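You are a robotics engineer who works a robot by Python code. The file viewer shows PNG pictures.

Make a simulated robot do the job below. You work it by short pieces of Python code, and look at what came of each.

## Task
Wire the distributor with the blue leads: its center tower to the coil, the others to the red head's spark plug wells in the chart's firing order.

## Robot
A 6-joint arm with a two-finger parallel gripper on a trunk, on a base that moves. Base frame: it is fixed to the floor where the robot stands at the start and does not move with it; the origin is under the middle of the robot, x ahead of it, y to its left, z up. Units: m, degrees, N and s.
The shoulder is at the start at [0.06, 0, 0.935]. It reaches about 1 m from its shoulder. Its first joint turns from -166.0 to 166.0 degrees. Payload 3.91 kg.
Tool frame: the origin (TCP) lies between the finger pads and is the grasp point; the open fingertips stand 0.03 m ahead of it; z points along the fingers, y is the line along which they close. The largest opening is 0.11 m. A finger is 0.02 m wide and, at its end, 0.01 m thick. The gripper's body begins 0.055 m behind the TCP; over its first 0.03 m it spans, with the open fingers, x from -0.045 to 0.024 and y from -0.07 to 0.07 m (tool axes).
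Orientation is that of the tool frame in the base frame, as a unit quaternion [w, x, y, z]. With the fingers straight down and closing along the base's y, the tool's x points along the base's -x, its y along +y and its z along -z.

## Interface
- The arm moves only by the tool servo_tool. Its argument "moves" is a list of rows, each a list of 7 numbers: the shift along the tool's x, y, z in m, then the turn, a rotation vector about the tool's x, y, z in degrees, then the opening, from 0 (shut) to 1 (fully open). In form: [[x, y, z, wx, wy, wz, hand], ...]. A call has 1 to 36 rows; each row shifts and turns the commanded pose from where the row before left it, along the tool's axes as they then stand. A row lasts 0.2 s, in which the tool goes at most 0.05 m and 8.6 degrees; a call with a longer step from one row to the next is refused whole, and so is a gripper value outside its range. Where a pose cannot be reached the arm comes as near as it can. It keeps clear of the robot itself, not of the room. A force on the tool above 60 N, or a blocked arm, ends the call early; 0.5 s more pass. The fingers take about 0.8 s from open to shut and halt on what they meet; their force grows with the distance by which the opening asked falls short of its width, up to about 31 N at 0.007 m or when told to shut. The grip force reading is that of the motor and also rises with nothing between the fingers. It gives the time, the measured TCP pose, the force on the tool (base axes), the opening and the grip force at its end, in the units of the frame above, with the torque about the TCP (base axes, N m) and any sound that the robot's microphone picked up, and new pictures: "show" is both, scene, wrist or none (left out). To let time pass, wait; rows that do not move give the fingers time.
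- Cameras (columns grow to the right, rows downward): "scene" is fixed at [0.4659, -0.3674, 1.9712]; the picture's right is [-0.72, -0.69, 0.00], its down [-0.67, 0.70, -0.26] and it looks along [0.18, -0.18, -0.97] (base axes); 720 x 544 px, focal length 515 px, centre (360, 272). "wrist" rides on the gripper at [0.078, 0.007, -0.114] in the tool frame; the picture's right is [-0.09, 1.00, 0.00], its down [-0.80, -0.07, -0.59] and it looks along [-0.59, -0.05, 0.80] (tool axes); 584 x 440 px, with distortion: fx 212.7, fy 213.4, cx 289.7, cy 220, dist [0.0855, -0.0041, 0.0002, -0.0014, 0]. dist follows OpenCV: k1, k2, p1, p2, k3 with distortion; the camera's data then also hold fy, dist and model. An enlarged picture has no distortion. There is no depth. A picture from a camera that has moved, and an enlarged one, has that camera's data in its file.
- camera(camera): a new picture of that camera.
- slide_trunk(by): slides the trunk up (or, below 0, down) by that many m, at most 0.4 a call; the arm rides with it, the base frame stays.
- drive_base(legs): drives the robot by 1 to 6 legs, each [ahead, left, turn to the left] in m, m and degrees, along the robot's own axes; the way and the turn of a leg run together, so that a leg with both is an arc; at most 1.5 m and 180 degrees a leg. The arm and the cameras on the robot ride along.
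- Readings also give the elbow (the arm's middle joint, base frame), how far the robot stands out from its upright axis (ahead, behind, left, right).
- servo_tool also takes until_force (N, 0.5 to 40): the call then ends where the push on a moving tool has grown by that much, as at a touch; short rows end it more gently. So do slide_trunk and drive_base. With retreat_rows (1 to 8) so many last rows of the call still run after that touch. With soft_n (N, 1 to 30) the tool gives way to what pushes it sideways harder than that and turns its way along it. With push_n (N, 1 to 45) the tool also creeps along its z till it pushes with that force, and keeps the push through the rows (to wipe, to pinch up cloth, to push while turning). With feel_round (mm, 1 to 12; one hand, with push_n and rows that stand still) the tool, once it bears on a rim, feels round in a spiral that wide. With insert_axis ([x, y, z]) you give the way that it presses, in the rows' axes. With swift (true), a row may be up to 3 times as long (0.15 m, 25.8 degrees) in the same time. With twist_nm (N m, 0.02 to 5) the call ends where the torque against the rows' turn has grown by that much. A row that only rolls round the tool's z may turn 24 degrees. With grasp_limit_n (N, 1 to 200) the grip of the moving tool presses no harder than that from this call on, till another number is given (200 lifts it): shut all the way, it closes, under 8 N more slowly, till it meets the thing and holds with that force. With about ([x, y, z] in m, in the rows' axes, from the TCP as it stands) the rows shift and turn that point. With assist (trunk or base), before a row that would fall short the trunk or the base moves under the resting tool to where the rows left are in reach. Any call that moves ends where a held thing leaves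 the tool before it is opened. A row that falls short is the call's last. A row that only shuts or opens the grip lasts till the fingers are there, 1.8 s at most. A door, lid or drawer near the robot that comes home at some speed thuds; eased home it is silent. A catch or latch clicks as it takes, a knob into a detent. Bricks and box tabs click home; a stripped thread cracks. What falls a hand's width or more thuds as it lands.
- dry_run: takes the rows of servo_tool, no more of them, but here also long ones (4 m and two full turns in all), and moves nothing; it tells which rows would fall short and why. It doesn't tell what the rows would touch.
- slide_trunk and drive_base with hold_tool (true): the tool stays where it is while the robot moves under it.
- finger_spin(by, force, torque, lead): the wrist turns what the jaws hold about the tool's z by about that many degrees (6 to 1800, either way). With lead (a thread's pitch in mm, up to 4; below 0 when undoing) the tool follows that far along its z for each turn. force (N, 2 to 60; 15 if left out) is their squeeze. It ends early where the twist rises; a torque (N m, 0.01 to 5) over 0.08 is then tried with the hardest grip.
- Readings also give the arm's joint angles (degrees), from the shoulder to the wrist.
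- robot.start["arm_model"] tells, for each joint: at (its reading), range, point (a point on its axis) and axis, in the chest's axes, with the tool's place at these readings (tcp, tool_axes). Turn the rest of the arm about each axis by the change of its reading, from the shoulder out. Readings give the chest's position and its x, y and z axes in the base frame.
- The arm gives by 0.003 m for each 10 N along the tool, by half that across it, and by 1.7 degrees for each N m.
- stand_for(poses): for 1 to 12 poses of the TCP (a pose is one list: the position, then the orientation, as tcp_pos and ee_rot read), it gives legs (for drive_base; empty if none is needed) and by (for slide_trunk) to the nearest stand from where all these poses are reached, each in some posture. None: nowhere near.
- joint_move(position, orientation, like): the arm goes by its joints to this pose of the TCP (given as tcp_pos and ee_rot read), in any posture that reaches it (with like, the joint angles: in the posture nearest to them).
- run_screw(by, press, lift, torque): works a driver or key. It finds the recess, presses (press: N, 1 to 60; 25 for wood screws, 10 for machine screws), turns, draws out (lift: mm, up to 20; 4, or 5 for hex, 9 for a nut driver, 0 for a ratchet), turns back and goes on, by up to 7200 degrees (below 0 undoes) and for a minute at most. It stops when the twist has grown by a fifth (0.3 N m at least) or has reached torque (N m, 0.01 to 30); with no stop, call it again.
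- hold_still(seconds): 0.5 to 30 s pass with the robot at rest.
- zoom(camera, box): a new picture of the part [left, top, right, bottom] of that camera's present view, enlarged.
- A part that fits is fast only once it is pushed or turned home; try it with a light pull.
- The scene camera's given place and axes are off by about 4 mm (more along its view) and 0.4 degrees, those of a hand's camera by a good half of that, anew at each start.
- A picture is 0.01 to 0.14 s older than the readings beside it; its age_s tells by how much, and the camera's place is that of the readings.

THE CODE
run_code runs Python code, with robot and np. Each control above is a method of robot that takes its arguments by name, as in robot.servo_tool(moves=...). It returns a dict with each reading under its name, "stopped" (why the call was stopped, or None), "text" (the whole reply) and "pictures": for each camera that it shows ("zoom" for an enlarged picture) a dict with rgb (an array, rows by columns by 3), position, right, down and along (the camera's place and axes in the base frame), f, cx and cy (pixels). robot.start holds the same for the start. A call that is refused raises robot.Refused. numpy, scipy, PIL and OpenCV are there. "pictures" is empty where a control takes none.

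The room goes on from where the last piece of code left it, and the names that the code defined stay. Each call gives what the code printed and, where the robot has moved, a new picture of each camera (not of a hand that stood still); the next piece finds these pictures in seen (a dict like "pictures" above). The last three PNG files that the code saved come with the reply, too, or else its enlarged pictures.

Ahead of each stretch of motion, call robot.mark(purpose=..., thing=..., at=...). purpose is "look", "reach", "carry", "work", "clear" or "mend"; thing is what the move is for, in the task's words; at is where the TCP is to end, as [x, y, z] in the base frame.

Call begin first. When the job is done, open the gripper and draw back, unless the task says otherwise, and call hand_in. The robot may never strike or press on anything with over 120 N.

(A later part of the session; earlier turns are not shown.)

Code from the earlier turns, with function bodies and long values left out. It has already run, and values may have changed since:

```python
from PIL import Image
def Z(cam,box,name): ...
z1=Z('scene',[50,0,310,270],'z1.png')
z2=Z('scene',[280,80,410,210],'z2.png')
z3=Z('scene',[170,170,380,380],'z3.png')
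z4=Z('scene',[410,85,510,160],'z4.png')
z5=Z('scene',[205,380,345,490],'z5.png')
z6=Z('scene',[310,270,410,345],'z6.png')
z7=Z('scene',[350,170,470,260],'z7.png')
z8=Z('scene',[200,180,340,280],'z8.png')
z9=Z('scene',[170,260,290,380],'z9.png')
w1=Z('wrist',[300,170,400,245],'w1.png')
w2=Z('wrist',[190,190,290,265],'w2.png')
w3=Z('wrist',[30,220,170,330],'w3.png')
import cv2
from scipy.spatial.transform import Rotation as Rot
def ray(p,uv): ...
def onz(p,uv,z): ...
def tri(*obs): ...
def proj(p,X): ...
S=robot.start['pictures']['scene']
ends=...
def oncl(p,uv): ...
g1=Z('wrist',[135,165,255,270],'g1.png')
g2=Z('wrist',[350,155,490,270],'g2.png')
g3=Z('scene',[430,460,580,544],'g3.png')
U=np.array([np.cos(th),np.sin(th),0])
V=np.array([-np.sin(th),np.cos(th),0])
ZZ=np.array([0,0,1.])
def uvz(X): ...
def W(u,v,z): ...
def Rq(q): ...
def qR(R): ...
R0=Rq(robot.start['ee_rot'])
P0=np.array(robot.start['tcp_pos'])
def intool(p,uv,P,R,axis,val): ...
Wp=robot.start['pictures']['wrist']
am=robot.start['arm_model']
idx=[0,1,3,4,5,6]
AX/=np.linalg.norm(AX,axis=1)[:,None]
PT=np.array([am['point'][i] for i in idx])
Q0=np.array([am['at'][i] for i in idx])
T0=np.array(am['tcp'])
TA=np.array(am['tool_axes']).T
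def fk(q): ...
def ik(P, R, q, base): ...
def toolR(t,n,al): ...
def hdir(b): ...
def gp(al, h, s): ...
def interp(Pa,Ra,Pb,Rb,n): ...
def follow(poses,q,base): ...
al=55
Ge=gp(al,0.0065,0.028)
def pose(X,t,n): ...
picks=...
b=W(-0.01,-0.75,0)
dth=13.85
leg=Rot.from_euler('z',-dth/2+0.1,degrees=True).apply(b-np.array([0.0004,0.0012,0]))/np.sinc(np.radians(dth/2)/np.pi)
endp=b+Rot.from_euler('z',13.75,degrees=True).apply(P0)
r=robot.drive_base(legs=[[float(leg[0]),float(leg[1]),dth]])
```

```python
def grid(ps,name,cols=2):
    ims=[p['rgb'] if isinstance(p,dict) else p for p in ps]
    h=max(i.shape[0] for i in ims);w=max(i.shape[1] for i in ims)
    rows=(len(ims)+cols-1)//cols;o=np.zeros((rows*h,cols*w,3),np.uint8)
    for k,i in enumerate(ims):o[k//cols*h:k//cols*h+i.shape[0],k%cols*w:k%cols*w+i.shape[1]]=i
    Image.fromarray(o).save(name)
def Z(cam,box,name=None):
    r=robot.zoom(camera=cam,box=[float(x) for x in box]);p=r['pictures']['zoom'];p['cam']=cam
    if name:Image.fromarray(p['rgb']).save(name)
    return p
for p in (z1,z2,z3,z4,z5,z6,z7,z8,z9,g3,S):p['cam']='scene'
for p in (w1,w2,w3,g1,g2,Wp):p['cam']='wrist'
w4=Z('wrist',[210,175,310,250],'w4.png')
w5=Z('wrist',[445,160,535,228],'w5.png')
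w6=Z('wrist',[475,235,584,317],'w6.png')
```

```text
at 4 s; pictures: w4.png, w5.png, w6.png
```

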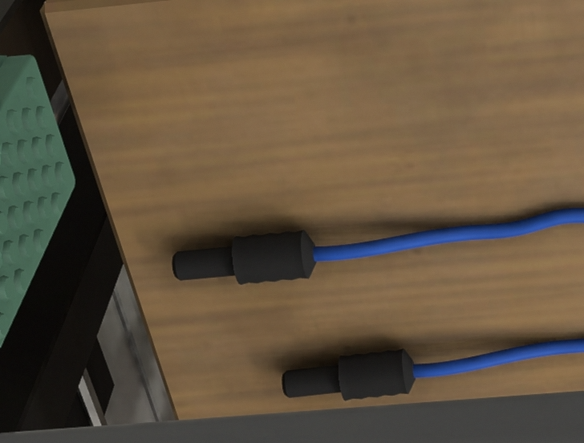

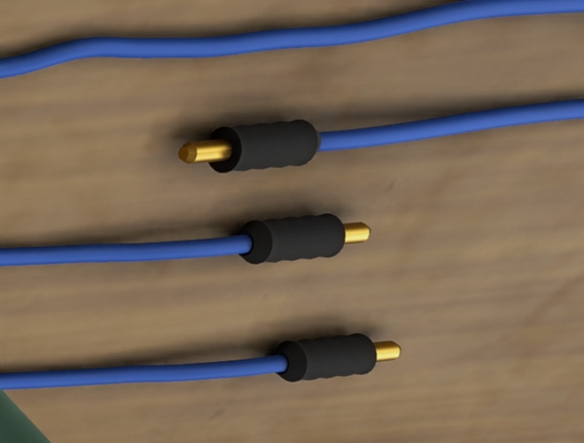

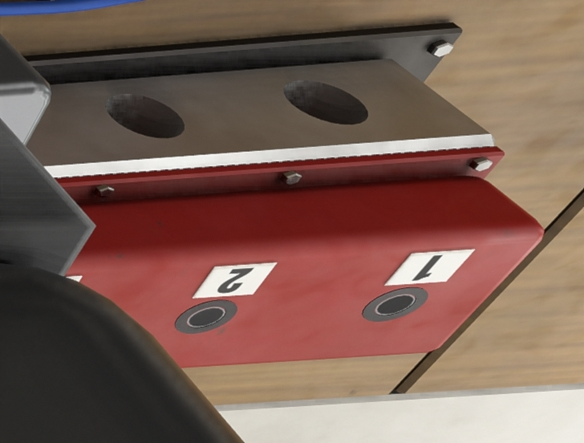

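```python
from scipy.optimize import least_squares
def camR(p):
    M=np.column_stack([p['right'],p['down'],p['along']]);u,_,vt=np.linalg.svd(M);return u@vt
RTC=R0.T@camR(Wp);PTC=R0.T@(Wp['position']-P0)
def toolof(p):
    R=camR(p)@RTC.T;return np.array(p['position'])-R@PTC,R
CAL={'scene':np.zeros(6),'wrist':np.zeros(6)}
def cor(p,cal=None):
    c=(cal or CAL)[p['cam']];R=camR(p);q=dict(p)
    q['position']=np.array(p['position'])+R@c[:3];R=R@Rot.from_rotvec(c[3:]).as_matrix()
    q['right'],q['down'],q['along']=R.T;return q
OBS=[]  # name,pic,uv,sigma px
def ob(n,p,uv,s=1.5):OBS.append((n,p,np.array(uv,float),s))
FO=[(g1,(371,81),(0.01,-0.055,0.03)),(g1,(400,173),(-0.01,-0.055,0.03)),(g2,(109,57),(0.01,0.055,0.03)),(g2,(97,149),(-0.01,0.055,0.03))]
for n,a,b_ in [('Dt2',(z5,(466,434)),(w1,(413,223))),('Dn2',(z5,(518,339)),(w1,(315,250))),('En',(z5,(586,417)),(w1,(329,169))),('Dt1',(z6,(576,234)),(w2,(243,329))),('Dn1',(z6,(508,353)),(w2,(322,309))),('Cbn',(z4,(452,269)),(w3,(290,293)))]:
    ob(n,*a,2.5);ob(n,*b_,2.5)
ob('Cbn',w4,(315,254),2);ob('Bbn',w4,(414,371),2);ob('Bbn',z4,(208,252),2.5)
ob('Dt1',w5,(184,153),2.5);ob('Cpn',w5,(249,244),2.5);ob('Cpn',z6,(407,265),2.5);ob('Bpn',w5,(284,364),2.5);ob('Bpn',z6,(186,271),2.5)
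ob('w1',z9,(329,228),1);ob('w2',z9,(435,65),1);ob('w1',w6,(395,304),1);ob('w2',w6,(206,317),1)
ob('bolt1',z9,(404,470),1.5);ob('bolt1',w6,(443,50),2);ob('bolt2',z9,(395,380),1.5);ob('bolt2',w6,(483,166),2)
ZEQ=[(['Dt2','Dn2','En','Dt1','Dn1','Cpn','Bpn'],0.001),(['Cbn','Bbn'],0.001),(['w1','w2','w3','w4'],0.0002),(['t1','t2','t3','t4','tc'],0.0002)]
PTS={}
def BA(show=True):
    global CAL
    names=sorted({o[0] for o in OBS if sum(1 for q in OBS if q[0]==o[0])>1})
    obs=[o for o in OBS if o[0] in names]
    x0=np.r_[CAL['scene'],CAL['wrist'],np.concatenate([tri(*[(cor(o[1]),o[2]) for o in obs if o[0]==n])[0] for n in names])]
    pics={id(o[1]):o[1] for o in obs};pics.update({id(f[0]):f[0] for f in FO})
    def res(x,det=False):
        cal={'scene':x[:6],'wrist':x[6:12]};X={n:x[12+3*i:15+3*i] for i,n in enumerate(names)}
        cp={k:cor(p,cal) for k,p in pics.items()};out=[];d=[]
        for n,p,uv,s in obs:
            e=proj(cp[id(p)],X[n])-uv
            dist=np.linalg.norm(X[n]-p['position'])
            sg=np.hypot(s,p['f']*(0.0003/dist+0.0006)) if p['cam']=='wrist' else s
            out+=list(e/sg);d.append((n,p['cam'],(e*dist/p['f']*1000).round(1)))
        for p,uv,Xt in FO:
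            P,R=toolof(p);e=proj(cp[id(p)],P+R@np.array(Xt))-uv;out+=list(e/(p['f']/300));d.append(('fing','',(e*0.17/p['f']*1000).round(1)))
        for g,s in ZEQ:
            zz=[X[n][2] for n in g if n in X]
            out+=[(z-np.mean(zz))/s for z in zz]
        out+=list(x[:6]/[.003,.003,.005,.006,.006,.006])+list(x[6:12]/[.002,.002,.003,.004,.004,.004])
        return d if det else np.array(out)
    s=least_squares(res,x0,x_scale=0.001,loss='soft_l1',f_scale=2)
    x=s.x;CAL={'scene':x[:6],'wrist':x[6:12]}
    C=np.linalg.pinv(s.jac.T@s.jac);sd=np.sqrt(np.diag(C))
    for i,n in enumerate(names):
        PTS[n]=x[12+3*i:15+3*i]
        if show:print(n,uvz(PTS[n]),'sd',(sd[12+3*i:15+3*i]*1000).round(1))
    print('cal',CAL,'cost',s.cost,len(s.fun))
    print('big residuals mm',[d for d in res(x,True) if np.abs(d[2]).max()>0.7])
BA()
```

```text
Bbn [ 0.5375 -1.1716  0.8314] sd [2.  1.7 2.9]
Bpn [ 0.5155 -0.6327  0.8287] sd [1.5 1.8 2. ]
Cbn [ 0.4614 -1.2084  0.8316] sd [1.9 1.6 2.8]
Cpn [ 0.4562 -0.6693  0.8288] sd [1.4 1.8 1.9]
Dn1 [ 0.415  -0.6613  0.8283] sd [1.5 1.7 2. ]
Dn2 [ 0.4123 -0.3417  0.8283] sd [1.7 1.5 2. ]
Dt1 [ 0.4151 -0.7058  0.8276] sd [1.4 1.7 1.8]
Dt2 [ 0.4115 -0.2981  0.8285] sd [1.7 1.5 2. ]
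En [ 0.3711 -0.3293  0.8285] sd [1.7 1.5 2. ]
bolt1 [ 0.6329 -0.4182  0.8306] sd [1.7 1.8 3.1]
bolt2 [ 0.6434 -0.4531  0.8981] sd [1.6 1.7 2.9]
w1 [ 0.6978 -0.4957  0.9346] sd [1.4 1.8 2.6]
w2 [ 0.6985 -0.5835  0.9346] sd [1.3 1.8 2.6]
cal {'scene': array([ 0.0008,  0.0006, -0.0064,  0.    ,  0.0049, -0.0062]), 'wrist': array([-0.0015,  0.    ,  0.0001,  0.0002, -0.0048,  0.0056])} cost 6.5168258698500265 87
big residuals mm [('Cbn', 'wrist', array([-0.7, -1.3])), ('Dt1', 'wrist', array([0.9, 0.4]))]
at 4 s; pictures: none, as the robot has not moved
```

```python
from scipy.interpolate import PchipInterpolator, CubicSpline
from scipy.spatial.transform import RotationSpline
ST={'r':r}
def upd(r):
    ST['r']=r
    ST['P']=np.array(r['tcp_pos']);ST['R']=Rq(np.array(r['ee_rot'])/np.linalg.norm(r['ee_rot']))
    if 'wrist' in r.get('pictures',{}):
        p=r['pictures']['wrist'];p['cam']='wrist';ST['R']=toolof(p)[1]
    return r
def now():
    p=robot.camera(camera='wrist')['pictures']['wrist'];p['cam']='wrist'
    ST['P'],ST['R']=toolof(p);return ST['P'],ST['R']
def basenow():
    r=ST['r'];c=r['chest position'];return (c[0],c[1],c[2],r['robot x, y, heading'][2])
def qnow():return np.array([ST['r']['joint angles'][i] for i in idx])
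def torows(poses,hands,P,R):
    rows=[]
    for (p,r_),h in zip(poses,hands):
        rows.append([*(R.T@(p-P)),*Rot.from_matrix(R.T@r_).as_rotvec(degrees=True),h]);P,R=p,r_
    return [[float(x) for x in row] for row in rows]
def path(way,vmax=0.04,wmax=7.5,ease=True):
    # way: list of (P,R) incl. start; a smooth curve through them, cut into rows
    Ps=np.array([w[0] for w in way]);Rs=Rot.from_matrix(np.array([w[1] for w in way]))
    d=[max(np.linalg.norm(Ps[i+1]-Ps[i])/vmax,np.degrees((Rs[i].inv()*Rs[i+1]).magnitude())/wmax,0.2) for i in range(len(way)-1)]
    t=np.r_[0,np.cumsum(d)];tt=np.linspace(0,t[-1],600)
    fp=PchipInterpolator(t,np.array([uvz(p) for p in Ps]));fr=RotationSpline(t,Rs)
    pp=fp(tt);rr=fr(tt)
    ds=np.maximum(np.linalg.norm(np.diff(pp,axis=0),axis=1)/vmax,np.degrees((rr[:-1].inv()*rr[1:]).magnitude())/wmax)+1e-9
    s=np.r_[0,np.cumsum(ds)];L=s[-1]
    if ease:
        n=max(int(np.ceil(L+1.6)),2);w=np.ones(n);w[0]=0.45;w[-1]=0.3
        if n>3:w[1]=0.9;w[-2]=0.7
    else:w=np.ones(max(int(np.ceil(L)),1))
    sk=np.cumsum(w)/w.sum()*L;tk=np.interp(sk,s,tt)
    return [(W(*fp(x)),fr(x).as_matrix()) for x in tk]
def check(poses,show=True):
    o=follow(poses,qnow(),basenow())
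    dq=np.abs(np.diff(np.vstack([qnow(),o[:,:6]]),axis=0)).max(0)
    print('rows',len(poses),'qend',o[-1,:6].round(0),'min',o[:,:6].min(0).round(0),'max',o[:,:6].max(0).round(0),'step',dq.round(0),'err',o[:,6].max().round(4))
    return o
def brief(r):
    print('t',r['clock'],'stopped',r['stopped'],'uvz',uvz(r['tcp_pos']),'F',r['wrist_force'],'M',r['moment'],'w',r['gripper_width'],'gf',r['grasp_force'],'q',r['joint angles'],'chest z',r['chest position'][2])
    known=('clock','tcp_pos','ee_rot','wrist_force','moment','gripper_width','grasp_force','joint angles','elbow','trunk travel','robot x','stands out','chest')
    ex=[l for l in r['text'].split('\n') if not l.startswith(known)]
    if ex:print('   ',ex)
def run(poses,hand,start=None,**kw):
    P,R=start if start is not None else (ST['P'],ST['R'])
    hands=hand if hasattr(hand,'__len__') else [hand]*len(poses)
    rows=torows(poses,hands,P,R)
    for i in range(0,len(rows),36):
        r=robot.servo_tool(moves=rows[i:i+36],**kw);upd(r);brief(r)
        if r['stopped']:break
    ST['cmd']=poses[-1];now()
    print('   miss',(uvz(ST['P']-poses[-1][0])*1000).round(1),'mm',Rot.from_matrix(ST['R'].T@poses[-1][1]).as_rotvec(degrees=True).round(2))
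    return r
upd(r);now()
ZT=0.820
def bootpose(k):
    p,t,s,n,rr=ends[k];c=cor(p)
    T,Sh,N=[onz(c,q,ZT+rr) for q in (t,s,n)];d=(T-N)/np.linalg.norm(T-N);return Sh,d,N
Sh,d,N=bootpose('A_big');print(uvz(Sh),uvz(d))
al=55
Rg=toolR(d,ZZ,al);Pg=Sh-Rg@gp(al,0.0095,0.030)
Ppre=Pg+0.075*ZZ-0.015*d
Rm=Rot.from_rotvec(0.8*Rot.from_matrix(Rg@ST['R'].T).as_rotvec()).as_matrix()@ST['R']
ps=path([(ST['P'],ST['R']),(W(0.51,-0.56,1.06),Rm),(Ppre,Rg)],vmax=0.047)
o=check(ps);print(uvz(Ppre))
rows=torows(ps,[1]*len(ps),ST['P'],ST['R']);print(robot.dry_run(moves=rows)['text'])
robot.mark(purpose='reach',thing='blue lead for cylinder 3, plug boot',at=Pg.round(3).tolist())
r=run(ps,np.interp(np.arange(len(ps)),[0,4,12],[1,1,0.38]))
```

```text
[ 0.5842 -0.333   0.831 ] [-0.0016  1.      0.    ]
rows 21 qend [-29.  44.  62.  35.  60. 105.] min [-29.   6.  62.  -0.  60. -53.] max [ 55.  44.  75.  35. 109. 105.] step [ 7.  4.  2.  3.  5. 12.] err 0.0001
[ 0.5843 -0.378   0.9268]
every row is in reach
t 9.3 stopped None uvz [ 0.5824 -0.3792  0.9237] F [-0.2, 0.5, 0.4] M [0.03, -0.01, 0.03] w 0.042 gf 0.0 q [-29.4, 43.7, 0.0, 62.8, 35.3, 60.3, 104.3] chest z 0.9354
    ["joints allow a turn about the tool's z of: [60.0, -270.0]"]
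   miss [-3.6  0.1 -1. ] mm [-0.44  0.19  0.22]
at 9 s; pictures: scene, wrist
```

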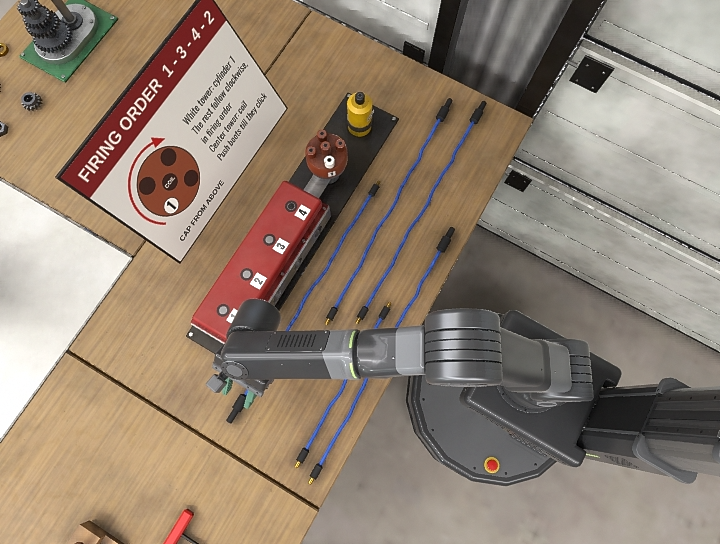

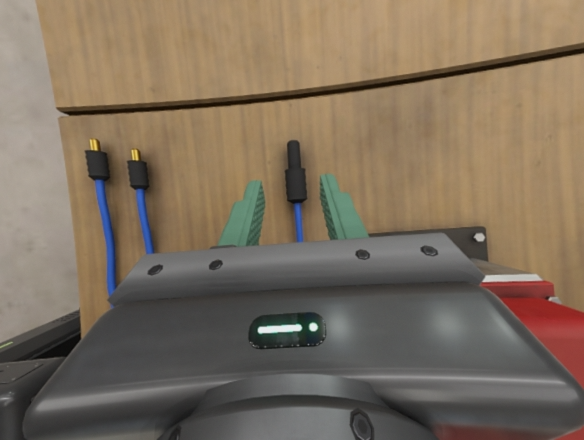

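```python
for i in range(2):
    print(uvz(now()[0]))
print(uvz(toolof(dict(seen['wrist']))[0]))
a1=Z('wrist',[235,130,355,220])
a2=Z('wrist',[65,125,165,200])
a3=Z('wrist',[455,210,575,300])
a4=Z('scene',[190,290,350,430])
grid([a1,a2,a3],'a.png');grid([a4],'b.png',1)
```

```text
[ 0.5807 -0.3778  0.9258]
[ 0.5807 -0.3778  0.9258]
[ 0.5807 -0.3778  0.9258]
at 9 s; pictures: a.png, b.png
```

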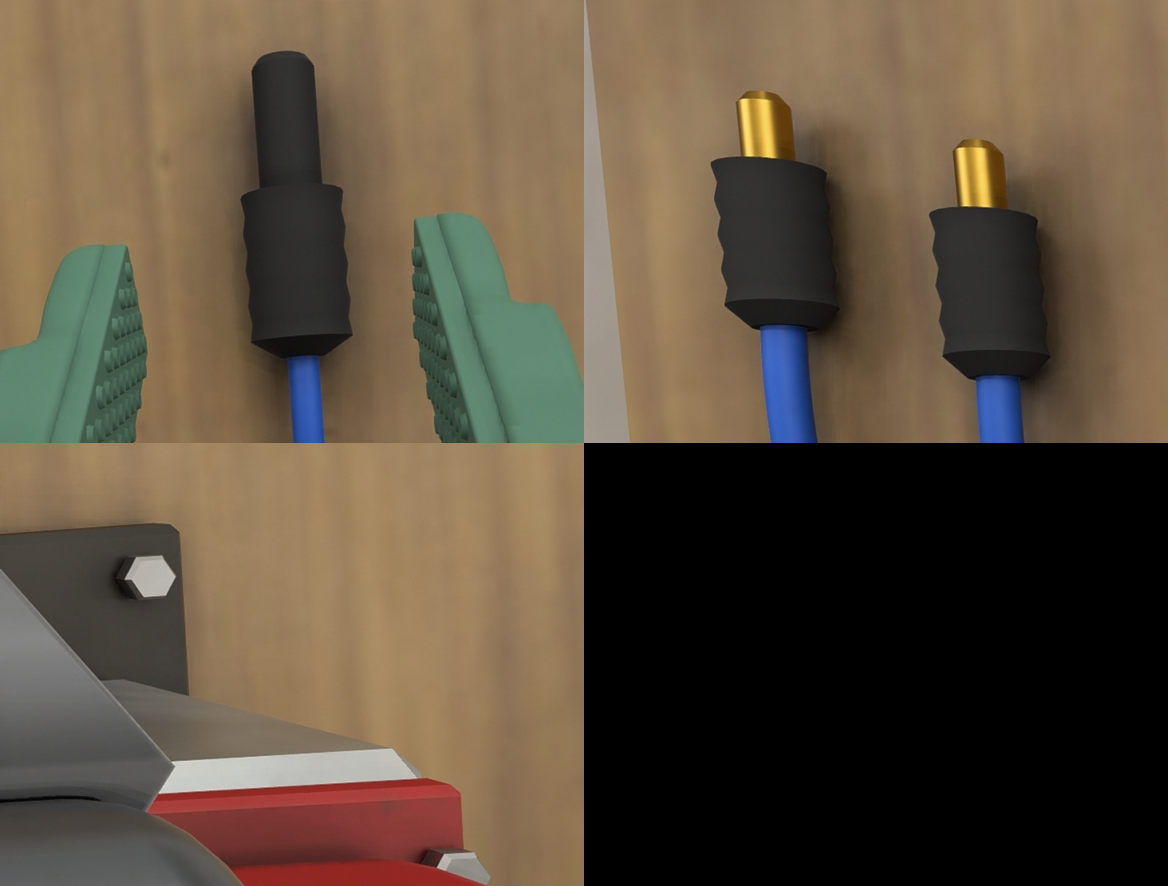

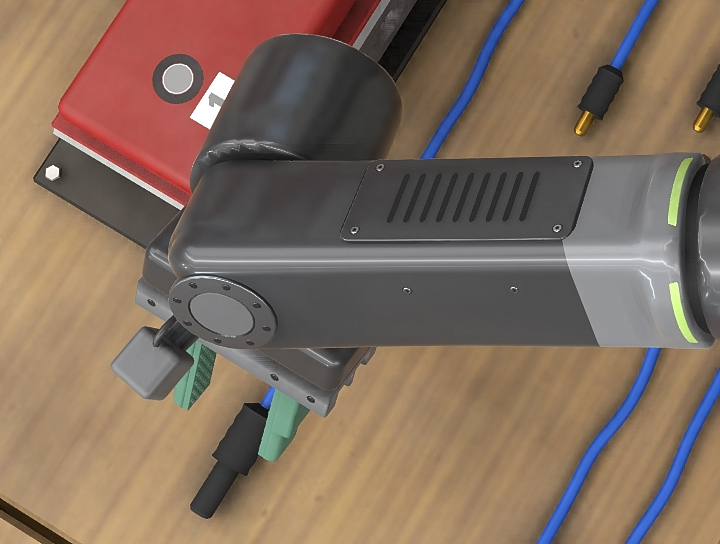

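```python
ob('Abs',a1,(291.5,194));ob('Abr',a1,(302,337));ob('Abs',z5,(169.5,147));ob('Abr',z5,(210,81.5))
ob('Eps',a2,(185,168),2);ob('Epr',a2,(197.5,308),2);ob('Eps',z5,(547,485));ob('Epr',z5,(579.5,422.5))
ob('D2s',a2,(400,215),2);ob('D2r',a2,(412.5,357.5),2);ob('D2s',z5,(480,405));ob('D2r',z5,(514,343.5))
ob('bolt1',a3,(153,134),1.5)
ob('D2s',w1,(382.5,231));ob('D2r',w1,(323,246))
FO+=[(a1,(127,245),(0.01,-0.021,0.03)),(a1,(414,219),(0.01,0.021,0.03))]
ZEQ[0]=(['Dt2','Dn2','En','Dt1','Dn1','Cpn','Bpn','Eps','Epr','D2s','D2r'],0.0007);ZEQ[1]=(['Cbn','Bbn','Abs','Abr'],0.0007)
BA()
def size(p,a,b,X):
    c=cor(p);o,d1=ray(c,a);_,d2=ray(c,b);return 2*np.linalg.norm(X-o)*np.sin(np.arccos(d1@d2)/2)
print('big dia',size(a1,(251,340),(353,334),PTS['Abr']),'stem',size(a1,(255,125),(318,121),PTS['Abs']+0.015*V),'cable',size(a1,(290,400),(322,399),PTS['Abr']-0.014*V))
print('small dia',size(a2,(359,356),(466,359),PTS['D2r']),'pin',size(a2,(371,180),(421,180),PTS['D2s']+0.007*V))
print('len',np.linalg.norm(PTS['Abs']-PTS['Abr']),np.linalg.norm(PTS['D2s']-PTS['D2r']),'stem',np.linalg.norm(onz(cor(a1),(283,56),PTS['Abs'][2])-PTS['Abs']),'pin',np.linalg.norm(onz(cor(a2),(392,142),PTS['D2s'][2])-PTS['D2s']))
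print('well inner',size(z9,(311,228),(347,228),PTS['w1']),'tower hole',size(z2,(269,273),(288,273),W(.7,-.91,.966)),'tower',size(z2,(257,277),(300,277),W(.7,-.91,.966)))
```

```text
Abr [ 0.5838 -0.3646  0.8359] sd [0.7 0.7 2.8]
Abs [ 0.5836 -0.3334  0.8359] sd [0.7 0.9 2.8]
Bbn [ 0.5382 -1.1709  0.8355] sd [1.7 1.1 2.7]
Bpn [ 0.5166 -0.6326  0.8307] sd [1.1 1.  1.4]
Cbn [ 0.4622 -1.2076  0.8355] sd [1.6 1.1 2.7]
Cpn [ 0.4573 -0.6692  0.8307] sd [1.1 1.  1.4]
D2r [ 0.4132 -0.3384  0.8303] sd [0.9 0.6 1.3]
D2s [ 0.4131 -0.3114  0.8302] sd [1.  0.6 1.3]
Dn1 [ 0.416  -0.6613  0.8303] sd [1.2 1.  1.4]
Dn2 [ 0.4132 -0.3417  0.8304] sd [1.3 1.  1.4]
Dt1 [ 0.4162 -0.7058  0.8299] sd [1.1 1.  1.3]
Dt2 [ 0.4123 -0.2981  0.8305] sd [1.3 1.  1.4]
En [ 0.3719 -0.3293  0.8304] sd [1.2 1.  1.4]
Epr [ 0.3727 -0.3259  0.8305] sd [1.1 0.6 1.3]
Eps [ 0.372  -0.2989  0.8298] sd [1.2 0.7 1.3]
bolt1 [ 0.6502 -0.4086  0.8332] sd [2.1 0.8 2.3]
bolt2 [ 0.6441 -0.4529  0.9013] sd [1.  0.9 2. ]
w1 [ 0.6984 -0.4955  0.9379] sd [0.9 0.8 1.8]
w2 [ 0.6992 -0.5833  0.9379] sd [0.9 0.9 1.8]
cal {'scene': array([ 0.0012,  0.0004, -0.0091,  0.0008,  0.0039, -0.0068]), 'wrist': array([-0.0017, -0.0009, -0.0003, -0.005 , -0.0036,  0.0066])} cost 517.2953379871454 127
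big residuals mm [('Cbn', 'wrist', array([-1.9, -0.1])), ('Cbn', 'wrist', array([0.3, 0.8])), ('Dt1', 'wrist', array([1.1, 0.3])), ('Cpn', 'wrist', array([-1. , -0.6])), ('Bpn', 'wrist', array([-0.8, -1.4])), ('bolt1', 'scene', array([-19.7,  -0.3])), ('bolt1', 'wrist', array([-0.1, 16.3])), ('Abs', 'wrist', array([ 0.8, -0.1])), ('Abr', 'wrist', array([0.9, 0.2])), ('Abs', 'scene', array([1.1, 0.6])), ('Abr', 'scene', array([0.7, 1.2])), ('Eps', 'wrist', array([-0.3, -0.9])), ('Eps', 'scene', array([ 0.2, -1.1])), ('D2r', 'scene', array([-0.1,  1. ])), ('bolt1', 'wrist', array([-120.1,    0.3]))]
big dia 0.0221181029191517 stem 0.013586107374613651 cable 0.006951756103806255
small dia 0.016411661135174675 pin 0.0076875421044317075
len 0.031199410951924137 0.02700823189239706 stem 0.02954117039255136 pin 0.013014866122807408
well inner 0.015740483281110676 tower hole 0.009868749695358068 tower 0.02234322561305417
at 9 s; pictures: none, as the robot has not moved
```

```python
OBS=[o for o in OBS if not(o[0]=='bolt1' and o[1] is a3)]
ob('bolt3',a3,(153,134),1.5);ob('bolt3',z9,(182.5,337.5),1.2)
ZEQ.append((['bolt1','bolt3'],0.0003))
BA()
print('big dia',size(a1,(251,340),(353,334),PTS['Abr']),'small dia',size(a2,(359,356),(466,359),PTS['D2r']))
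```

```text
Abr [ 0.583  -0.3633  0.8293] sd [0.5 0.6 2.1]
Abs [ 0.5828 -0.3314  0.8293] sd [0.5 0.7 2.1]
Bbn [ 0.5376 -1.1709  0.8291] sd [1.5 1.1 2.1]
Bpn [ 0.5144 -0.6313  0.8274] sd [0.9 0.9 1.1]
Cbn [ 0.4615 -1.208   0.8292] sd [1.4 1.1 2. ]
Cpn [ 0.4551 -0.668   0.8275] sd [0.9 1.  1.1]
D2r [ 0.4109 -0.3373  0.8271] sd [0.7 0.6 1. ]
D2s [ 0.4107 -0.3101  0.8271] sd [0.7 0.6 1. ]
Dn1 [ 0.4139 -0.6602  0.8272] sd [1.  0.9 1.2]
Dn2 [ 0.4108 -0.3406  0.8273] sd [1.  0.9 1.2]
Dt1 [ 0.414  -0.7046  0.8268] sd [0.9 0.9 1.1]
Dt2 [ 0.4099 -0.297   0.8274] sd [1.  0.9 1.2]
En [ 0.3695 -0.3283  0.8274] sd [1.  0.9 1.2]
Epr [ 0.3701 -0.3248  0.8275] sd [0.8 0.6 1.1]
Eps [ 0.3693 -0.2976  0.827 ] sd [0.8 0.7 1. ]
bolt1 [ 0.6314 -0.4165  0.8293] sd [0.9 0.8 1.6]
bolt2 [ 0.6421 -0.4514  0.8967] sd [0.8 0.8 1.6]
bolt3 [ 0.7611 -0.415   0.8293] sd [1.  0.5 1.6]
w1 [ 0.6967 -0.494   0.933 ] sd [0.7 0.7 1.3]
w2 [ 0.6976 -0.5819  0.933 ] sd [0.7 0.7 1.3]
cal {'scene': array([ 0.001 ,  0.0012, -0.0062, -0.001 ,  0.0049, -0.0085]), 'wrist': array([-0.0016,  0.0003,  0.0001,  0.0033, -0.0036,  0.0048])} cost 12.573084948241268 131
big residuals mm [('Dt2', 'wrist', array([-0. , -0.9])), ('En', 'wrist', array([-0.3, -0.8])), ('Cbn', 'wrist', array([-1. , -1.2])), ('Dt1', 'wrist', array([1. , 0.8])), ('Cpn', 'wrist', array([-0.9,  0.1])), ('D2r', 'scene', array([-0.2,  0.8])), ('fing', '', array([-0.1,  0.8]))]
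big dia 0.022738866912807323 small dia 0.016626652071842045
at 9 s; pictures: none, as the robot has not moved
```

```python
ZT=0.8186;RB=0.0113;RS=0.0083
al=60
d=PTS['Abs']-PTS['Abr'];d[2]=0;d/=np.linalg.norm(d);Sh=PTS['Abs'].copy();Sh[2]=ZT+RB
Rg=toolR(d,ZZ,al);Pg=Sh-Rg@gp(al,0.0095,0.030)
ps=path([(ST['P'],ST['R']),(Pg+0.014*ZZ,Rg)],vmax=0.025)
r=run(ps,0.36)
b1=Z('wrist',[235,130,355,220]);grid([b1],'a.png',1)
P,R=ST['P'],ST['R'];c=cor(b1)
print('shoulder px',proj(c,Sh),'rear',proj(c,Sh-0.032*d))
```

```text
t 10.5 stopped None uvz [ 0.5885 -0.3622  0.8655] F [-0.3, 0.3, 0.2] M [-0.01, 0.02, 0.01] w 0.04 gf 0.0 q [-32.1, 49.3, 0.0, 62.1, 31.2, 55.7, 106.7] chest z 0.9354
    ["joints allow a turn about the tool's z of: [60.0, -280.0]"]
   miss [3.7 0.7 1. ] mm [-0.05 -0.14 -0.15]
shoulder px [247.9311 205.6209] rear [264.395  400.9434]
at 11 s; pictures: scene, wrist, a.png
```

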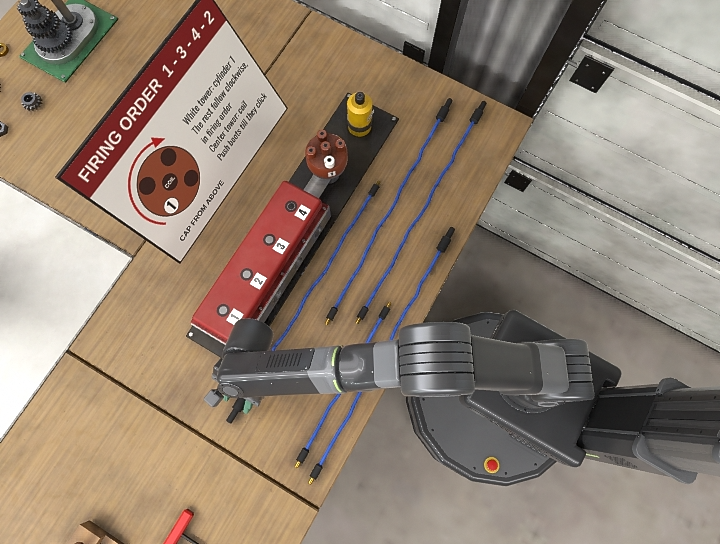

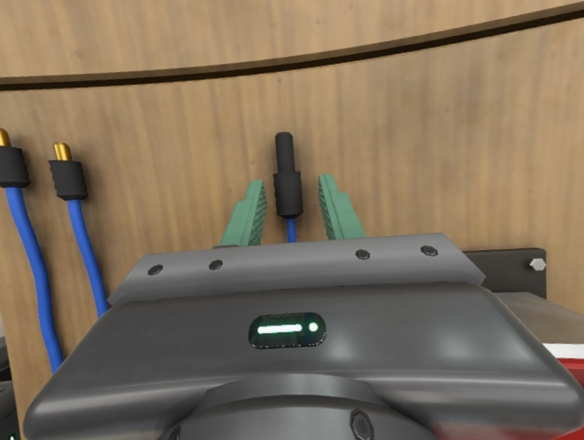

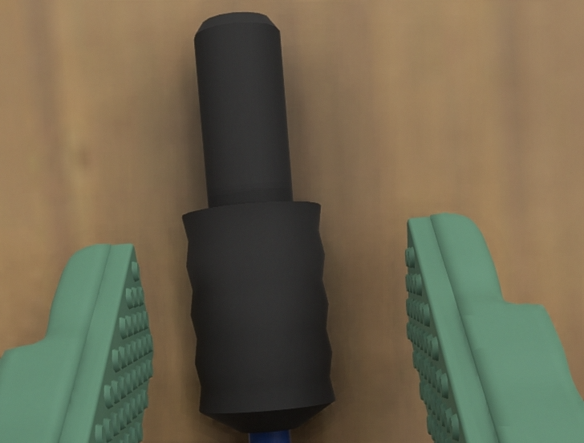

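```python
ob('Abs',b1,(251.5,209),2);ob('Abr',b1,(266.5,405),2)
# tracked commanded pose: last target plus the offset that the last call added
Pt,Rt=ST['cmd']
ST['C']=(Pt+W(0.0036,-0.0001,0.001),Rt@Rot.from_rotvec([-0.2,0.1,0.1],degrees=True).as_matrix())
def run(poses,hand,**kw):
    P,R=ST['C']
    hands=hand if hasattr(hand,'__len__') else [hand]*len(poses)
    rows=torows(poses,hands,P,R)
    for i in range(0,len(rows),36):
        r=robot.servo_tool(moves=rows[i:i+36],**kw);upd(r);brief(r)
        if r['stopped']:break
    now()
    ST['C']=(ST['P'],ST['R']) if (r['stopped'] or 'push_n' in kw or 'soft_n' in kw) else poses[-1]
    print('   at',uvz(ST['P']),'miss',(uvz(ST['P']-poses[-1][0])*1000).round(1),'mm',Rot.from_matrix(poses[-1][1].T@ST['R']).as_rotvec(degrees=True).round(2))
    return r
def brief(r):
    print('t',r['clock'],'stopped',r['stopped'],'uvz',uvz(r['tcp_pos']),'F',uvz(r['wrist_force']).round(1),'M',uvz(r['moment']).round(2),'w',r['gripper_width'],'gf',r['grasp_force'],'q',r['joint angles'],'chest z',r['chest position'][2])
    known=('clock','tcp_pos','ee_rot','wrist_force','moment','gripper_width','grasp_force','joint angles','elbow','trunk travel','robot x','stands out','chest','joints allow')
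    ex=[l for l in r['text'].split('\n') if not l.startswith(known)]
    if ex:print('   ',ex)
ps=[(Pg+0.008*ZZ,Rg),(Pg+0.003*ZZ,Rg),(Pg,Rg)]
r=run(ps,0.36,until_force=6)
b2=Z('wrist',[225,115,365,235]);grid([b2],'a.png',1)
```

```text
t 12.2 stopped stopped in row 3: the force on the tool changed by as much as was asked; the commanded pose now lies on the row's line, as far along as the tool got uvz [ 0.5827 -0.3609  0.8505] F [0.  0.2 1.7] M [ 0.04  0.02 -0.02] w 0.04 gf 0.0 q [-32.3, 50.0, 0.0, 63.3, 31.9, 54.0, 105.6] chest z 0.9353
    ["stopped in row 3: the force on the tool changed by as much as was asked; the commanded pose now lies on the row's line, as far along as the tool got"]
   at [ 0.5826 -0.3601  0.8512] miss [-0.4  1.4 -0.2] mm [-0.01  0.26  0.11]
at 12 s; pictures: scene, wrist, a.png
```

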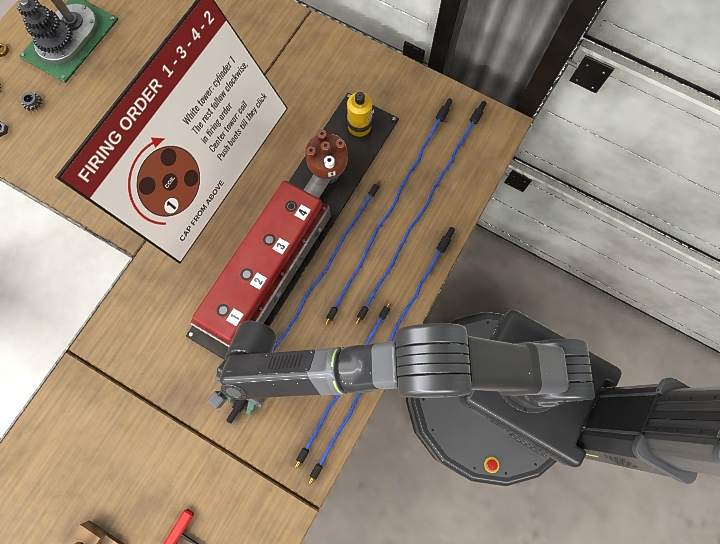

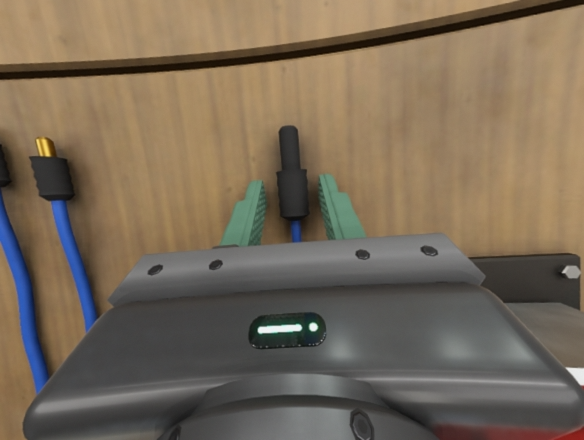

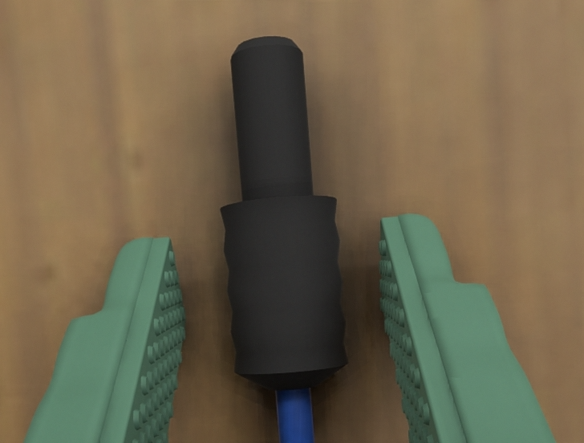

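```python
ob('Abs',b2,(278.5,203),2);ob('Abr',b2,(291.5,368.5),2)
ZT=0.8200
Pc,Rc=ST['C']
r=run([(Pc+0.001*ZZ,Rc)]*5,[0.3,0,0,0,0])
b3=Z('wrist',[225,115,365,235]);grid([b3],'a.png',1)
```

```text
t 13.6 stopped None uvz [ 0.5822 -0.3621  0.8515] F [-0.1  0.8  0. ] M [ 0.02 -0.01 -0.03] w 0.0202 gf 31.1 q [-32.3, 49.9, 0.0, 63.3, 31.8, 54.2, 105.8] chest z 0.9354
    ['mean force: [0.03, 0.21, 0.02]']
   at [ 0.5829 -0.3602  0.8524] miss [ 0.3 -0.1  0.1] mm [ 0.03 -0.22  0.13]
at 14 s; pictures: scene, wrist, a.png
```

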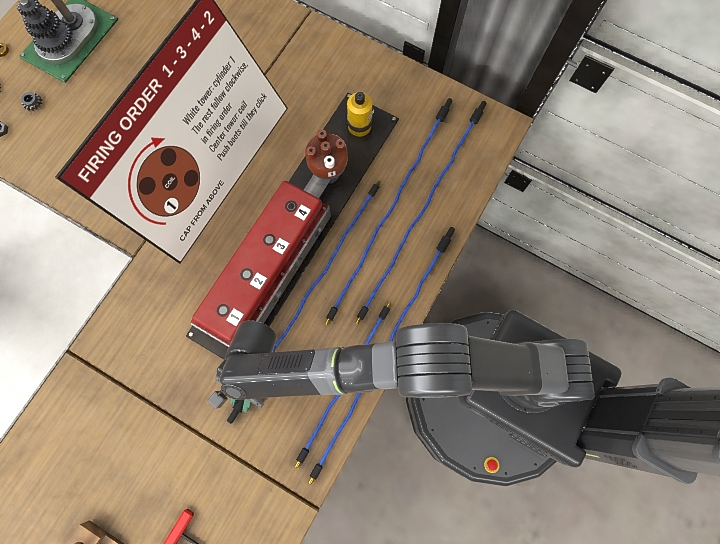

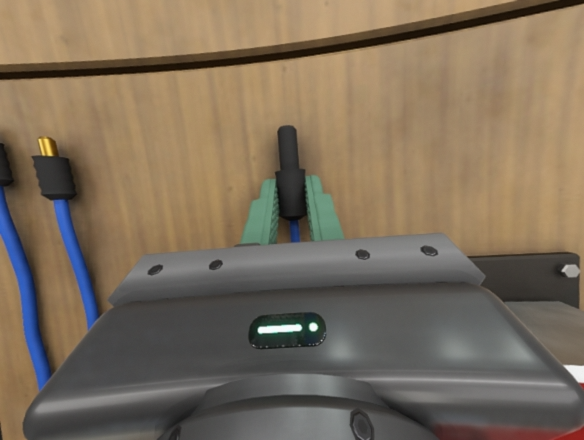

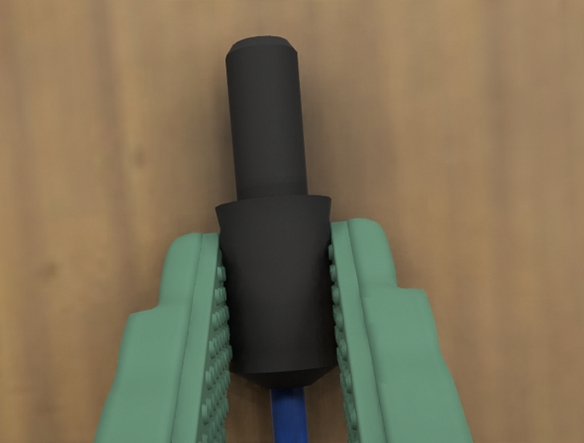

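```python
PTC=np.array([0.078,0.0068,-0.1137]);ZT=0.819
old=ST['P'].copy();now();ST['C']=(ST['C'][0]+ST['P']-old,ST['C'][1])
BA(False);print([ (k,uvz(PTS[k])) for k in ('Abs','Abr','D2s','w1','w2')])
def inhand(p,sh,rear,rr):
    c=cor(p);P,R=toolof(p)
    a=R.T@(onz(c,sh,ZT+rr)-P);b=R.T@(onz(c,rear,ZT+rr)-P);t=(a-b)/np.linalg.norm(a-b)
    print('in hand: shoulder',a,'axis',t,'alpha',np.degrees(np.arctan2(t[0],t[2])).round(2),'len',np.linalg.norm(a-b).round(4))
    return a,t
Gs,Gt=inhand(b3,(273.5,202),(286,367),RB)
HOLD=dict(s=Gs,al=np.degrees(np.arctan2(Gt[0],Gt[2])),L=0.030)
def hp(X,t,n):
    R=toolR(t,n,HOLD['al']);return np.array(X)-R@HOLD['s'],R
def tn(az,pitch):
    # az: table-frame heading (beta) that the tip pointed to when level; pitch: tip-down angle
    h=hdir(az);a=np.radians(pitch);return np.cos(a)*h-np.sin(a)*ZZ,np.sin(a)*h+np.cos(a)*ZZ
w3e=onz(cor(z8),(356.5,321.5),PTS['w1'][2]);w4e=onz(cor(z8),(469,150),PTS['w1'][2]);print(uvz(w3e),uvz(w4e))
way=[ST['C'],hp(W(0.574,-0.338,0.905),*tn(88,6)),hp(W(0.62,-0.47,1.02),*tn(68,52))]
ps=path(way);o=check(ps)
robot.mark(purpose='carry',thing='blue lead, plug boot to well 3',at=hp(w3e,*tn(45,90))[0].round(3).tolist())
r=run(ps,0)
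```

```text
cal {'scene': array([ 0.0004,  0.0008, -0.005 , -0.0006,  0.0052, -0.0083]), 'wrist': array([-0.0009,  0.001 ,  0.0013,  0.0033, -0.005 ,  0.0044])} cost 15.510819171075411 139
big residuals mm [('Dt2', 'wrist', array([-0.3, -0.8])), ('Cbn', 'wrist', array([-0.9, -1.3])), ('Dt1', 'wrist', array([1.2, 0.7])), ('D2r', 'scene', array([-0.2,  0.9])), ('fing', '', array([-0.1,  0.9]))]
[('Abs', array([ 0.5836, -0.3327,  0.8298])), ('Abr', array([ 0.5837, -0.3646,  0.8299])), ('D2s', array([ 0.4115, -0.311 ,  0.8269])), ('w1', array([ 0.6975, -0.4949,  0.932 ])), ('w2', array([ 0.6984, -0.5828,  0.932 ]))]
in hand: shoulder [0.0142 0.0002 0.0323] axis [0.8656 0.0046 0.5007] alpha 59.95 len 0.032
[ 0.6989 -0.671   0.932 ] [ 0.6994 -0.7589  0.932 ]
rows 11 qend [-37.  46.  44. -21.  95. 104.] min [-38.  43.  44. -21.  56. 104.] max [-33.  49.  63.  30.  95. 117.] step [1. 3. 4. 7. 7. 4.] err 0.0
t 16.2 stopped None uvz [ 0.6211 -0.4712  1.0573] F [ 0.1 -1.  -1.2] M [0.11 0.06 0.01] w 0.0202 gf 31.2 q [-37.2, 45.7, 0.0, 43.6, -21.4, 96.0, 103.9] chest z 0.9354
   at [ 0.6219 -0.4717  1.0574] miss [ 1.7 -0.6  2.1] mm [ 0.12 -0.14  0.31]
at 16 s; pictures: scene, wrist
```

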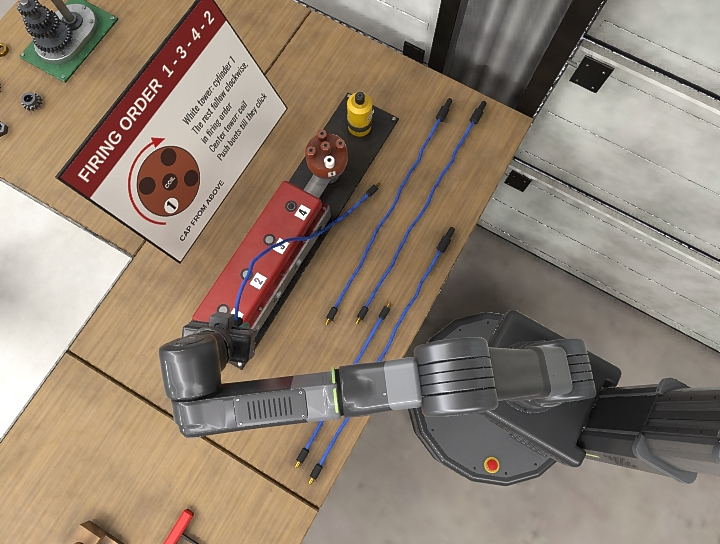

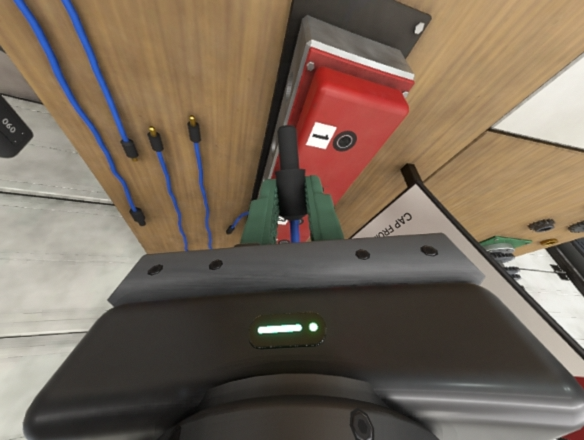

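```python
c1=Z('wrist',[225,115,365,235])
c2=Z('wrist',[290,10,440,160])
c3=Z('wrist',[110,100,260,240])
c4=Z('scene',[215,160,395,340])
grid([c1,c2,c3],'a.png');grid([c4],'b.png',1)
for k in ('w1','bolt2','bolt3'):print(k,proj(cor(c2),PTS[k]))
```

```text
w1 [237.253  370.9924]
bolt2 [129.0325 144.2085]
bolt3 [452.0374  46.8496]
at 16 s; pictures: a.png, b.png
```

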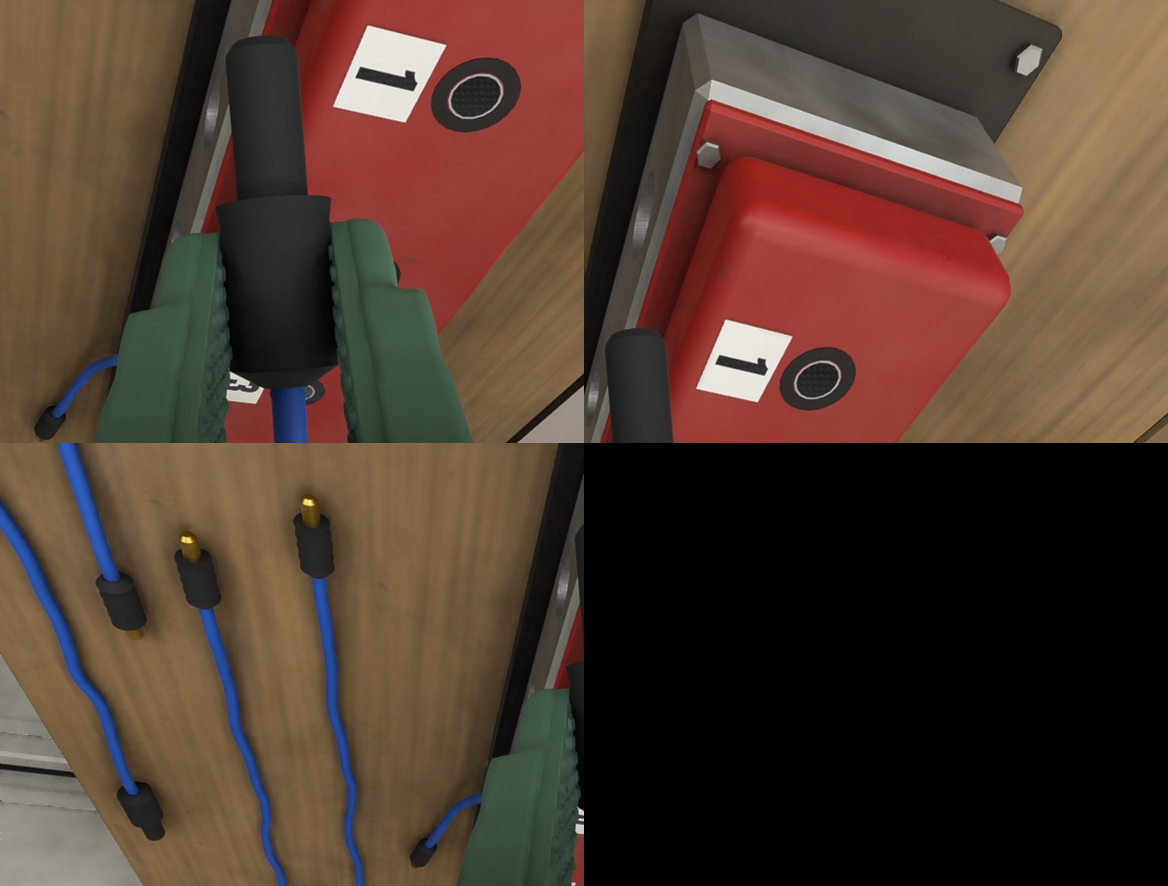

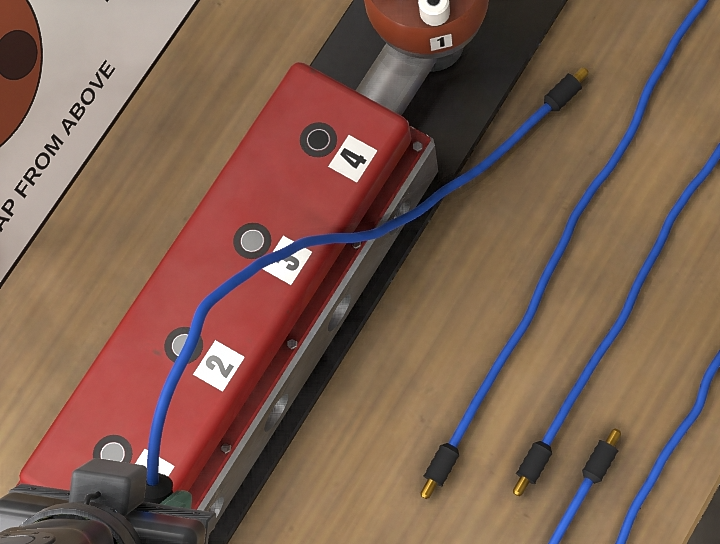

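```python
def ellipse_center(p,uv,rad,show=False):
    # centre of the thin bright ring round a socket, by radial peak search
    g=p['rgb'].astype(float).min(2);from scipy.ndimage import map_coordinates,gaussian_filter
    g=gaussian_filter(g,0.7);pts=[]
    ra,rb,ang=rad if hasattr(rad,'__len__') else (rad,rad,0)
    c=np.array(uv,float)
    for it in range(3):
        pts=[];A=np.radians(ang);M=np.array([[np.cos(A),-np.sin(A)],[np.sin(A),np.cos(A)]])
        for a in np.linspace(0,2*np.pi,72,endpoint=False):
            d=M@np.array([ra*np.cos(a),rb*np.sin(a)]);s=np.linspace(0.72,1.28,57)
            xy=c+s[:,None]*d;v=map_coordinates(g,[xy[:,1],xy[:,0]],order=1)
            k=np.argmax(v)
            if 2<k<54:pts.append(xy[k])
        e=cv2.fitEllipse(np.array(pts,np.float32));c=np.array(e[0]);ra,rb,ang=e[1][0]/2,e[1][1]/2,e[2]
    return c+0.5,e,len(pts)
def BA(show=True):
    global CAL,PN
    names=sorted({o[0] for o in OBS if sum(1 for q in OBS if q[0]==o[0])>1})
    obs=[o for o in OBS if o[0] in names]
    pics={id(o[1]):o[1] for o in obs};pics.update({id(f[0]):f[0] for f in FO})
    key=lambda p:tuple(np.round(p['position'],4))
    keys=sorted({key(p) for p in pics.values() if p['cam']=='wrist'});n0=12+6*len(keys)
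    x0=np.r_[CAL['scene'],CAL['wrist'],np.zeros(6*len(keys)),np.concatenate([tri(*[(cor(o[1]),o[2]) for o in obs if o[0]==n])[0] for n in names])]
    CR={k:camR(p) for k,p in pics.items()};TO={id(f[0]):toolof(f[0]) for f in FO}
    def cc(k,c):
        p=pics[k];R=CR[k];q=dict(p);q['position']=p['position']+R@c[:3];q['right'],q['down'],q['along']=(R@cv2.Rodrigues(c[3:].copy())[0]).T;return q
    def res(x,det=False):
        X={n:x[n0+3*i:n0+3*i+3] for i,n in enumerate(names)};pn={k:x[12+6*i:18+6*i] for i,k in enumerate(keys)}
        cp={k:cc(k,x[:6] if p['cam']=='scene' else x[6:12]+pn[key(p)]) for k,p in pics.items()};out=[];d=[]
        for n,p,uv,s in obs:
            e=proj(cp[id(p)],X[n])-uv;out+=list(e/s)
            if det:d.append((n,p['cam'],(e*np.linalg.norm(X[n]-p['position'])/p['f']*1000).round(1)))
        for p,uv,Xt in FO:
            P,R=TO[id(p)];e=proj(cc(id(p),x[6:12]),P+R@np.array(Xt))-uv;out+=list(e/(p['f']/250));d.append(('fing','',(e*0.17/p['f']*1000).round(1)))
        for g,s in ZEQ:
            zz=[X[n][2] for n in g if n in X]
            out+=[(z-np.mean(zz))/s for z in zz]
        for n,z,s in ZABS:
            if n in X:out.append((X[n][2]-z)/s)
        out+=list(x[:6]/[.003,.003,.005,.006,.006,.006])+list(x[6:12]/[.002,.002,.003,.004,.004,.004])
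        for k in keys:out+=list(pn[k]/[.0005,.0005,.0005,.002,.002,.002])
        return d if det else np.array(out)
    s=least_squares(res,x0,x_scale=0.001,loss='soft_l1',f_scale=2,max_nfev=25)
    x=s.x;CAL={'scene':x[:6],'wrist':x[6:12]};PN={k:x[12+6*i:18+6*i] for i,k in enumerate(keys)}
    C=np.linalg.pinv(s.jac.T@s.jac);sd=np.sqrt(np.diag(C))
    for i,n in enumerate(names):
        PTS[n]=x[n0+3*i:n0+3*i+3]
        if show is True or (show and n in show):print(n,uvz(PTS[n]),'sd',(sd[n0+3*i:n0+3*i+3]*1000).round(1))
    print('cal',CAL,'cost',round(s.cost,1),len(s.fun));print('pose noise rms',np.sqrt((np.array(list(PN.values()))**2).mean(0))*1000)
    print('big residuals mm',[d for d in res(x,True) if np.abs(d[2]).max()>0.7])
ZABS=[('D2s',0.819+RS,0.001),('Abs',0.819+RB,0.001)]
for p,uv,rad in [(c1,(476,95),(28,21,-25)),(c2,(234,379),(23,18,-25)),(z9,(329,228),18),(z9,(435,65),17.5),(z8,(356.5,321.5),19),(z8,(469,150),19),(z8,(240,500),20)]:
    print(ellipse_center(p,uv,rad))
ob('w1',c1,ellipse_center(c1,(476,95),(28,21,-25))[0],1);ob('bolt2',c2,(123.5,157),1.5);ob('bolt3',c2,(446.5,59),1.5)
BA()
```

```text
(array([475.7698,  96.4864]), ((475.26983642578125, 95.9864273071289), (39.67938232421875, 54.50506591796875), 64.43344116210938), 72)
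(array([233.5138, 380.116 ]), ((233.01382446289062, 379.615966796875), (33.935997009277344, 46.44560241699219), 63.342098236083984), 72)
(array([328.8125, 227.9331]), ((328.3124694824219, 227.43312072753906), (32.40945053100586, 34.8825569152832), 50.80497741699219), 72)
(array([435.68  ,  64.8939]), ((435.1799621582031, 64.39387512207031), (31.489830017089844, 33.966224670410156), 59.869789123535156), 72)
(array([356.784 , 321.6555]), ((356.2839660644531, 321.155517578125), (34.922203063964844, 37.693702697753906), 66.16822052001953), 72)
(array([469.2425, 149.7428]), ((468.7425231933594, 149.24281311035156), (34.432376861572266, 37.319087982177734), 72.26698303222656), 72)
(array([240.0241, 499.8854]), ((239.52406311035156, 499.3854064941406), (35.881980895996094, 38.44767761230469), 53.72919464111328), 72)
Abr [ 0.5838 -0.3648  0.8307] sd [0.5 0.5 1.1]
Abs [ 0.5838 -0.333   0.8305] sd [0.5 0.5 0.9]
Bbn [ 0.5366 -1.1709  0.8305] sd [1.6 1.2 1.1]
Bpn [ 0.5148 -0.6322  0.8281] sd [0.9 1.  1. ]
Cbn [ 0.4607 -1.2078  0.8306] sd [1.6 1.2 1.1]
Cpn [ 0.4555 -0.6687  0.8281] sd [0.9 1.  1. ]
D2r [ 0.4119 -0.3382  0.8274] sd [0.7 0.6 0.8]
D2s [ 0.4119 -0.3113  0.8274] sd [0.7 0.6 0.7]
Dn1 [ 0.4143 -0.661   0.8277] sd [1.  0.9 1. ]
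Dn2 [ 0.4118 -0.3416  0.8277] sd [1.1 1.  1. ]
Dt1 [ 0.4143 -0.7053  0.8273] sd [0.9 0.9 0.9]
Dt2 [ 0.4111 -0.298   0.8278] sd [1.1 1.  1. ]
En [ 0.3707 -0.3292  0.8278] sd [1. 1. 1.]
Epr [ 0.3713 -0.3257  0.828 ] sd [0.8 0.7 0.9]
Eps [ 0.3706 -0.2988  0.8273] sd [0.9 0.7 0.9]
bolt1 [ 0.632  -0.4179  0.83  ] sd [1.  0.9 1.6]
bolt2 [ 0.6422 -0.4534  0.8979] sd [0.7 0.6 1.4]
bolt3 [ 0.7615 -0.4168  0.8299] sd [1.1 0.6 1.6]
w1 [ 0.697  -0.4957  0.9338] sd [0.8 0.6 1.1]
w2 [ 0.6977 -0.5834  0.9338] sd [0.8 0.8 1.1]
cal {'scene': array([ 0.0011,  0.0005, -0.0051, -0.0008,  0.0051, -0.0062]), 'wrist': array([-0.0011,  0.0012,  0.0004,  0.0034, -0.0042,  0.0061])} cost 17.0 183
pose noise rms [0.1679 0.2357 0.1619 1.1143 0.6325 0.5344]
big residuals mm [('Cbn', 'wrist', array([-0.3, -1.1])), ('Cpn', 'wrist', array([-1. , -0.3])), ('Bpn', 'wrist', array([-0.7, -0.8])), ('Eps', 'scene', array([ 0.3, -0.9])), ('D2r', 'scene', array([-0.2,  1.1])), ('fing', '', array([-0.4,  0.8]))]
at 16 s; pictures: none, as the robot has not moved
```

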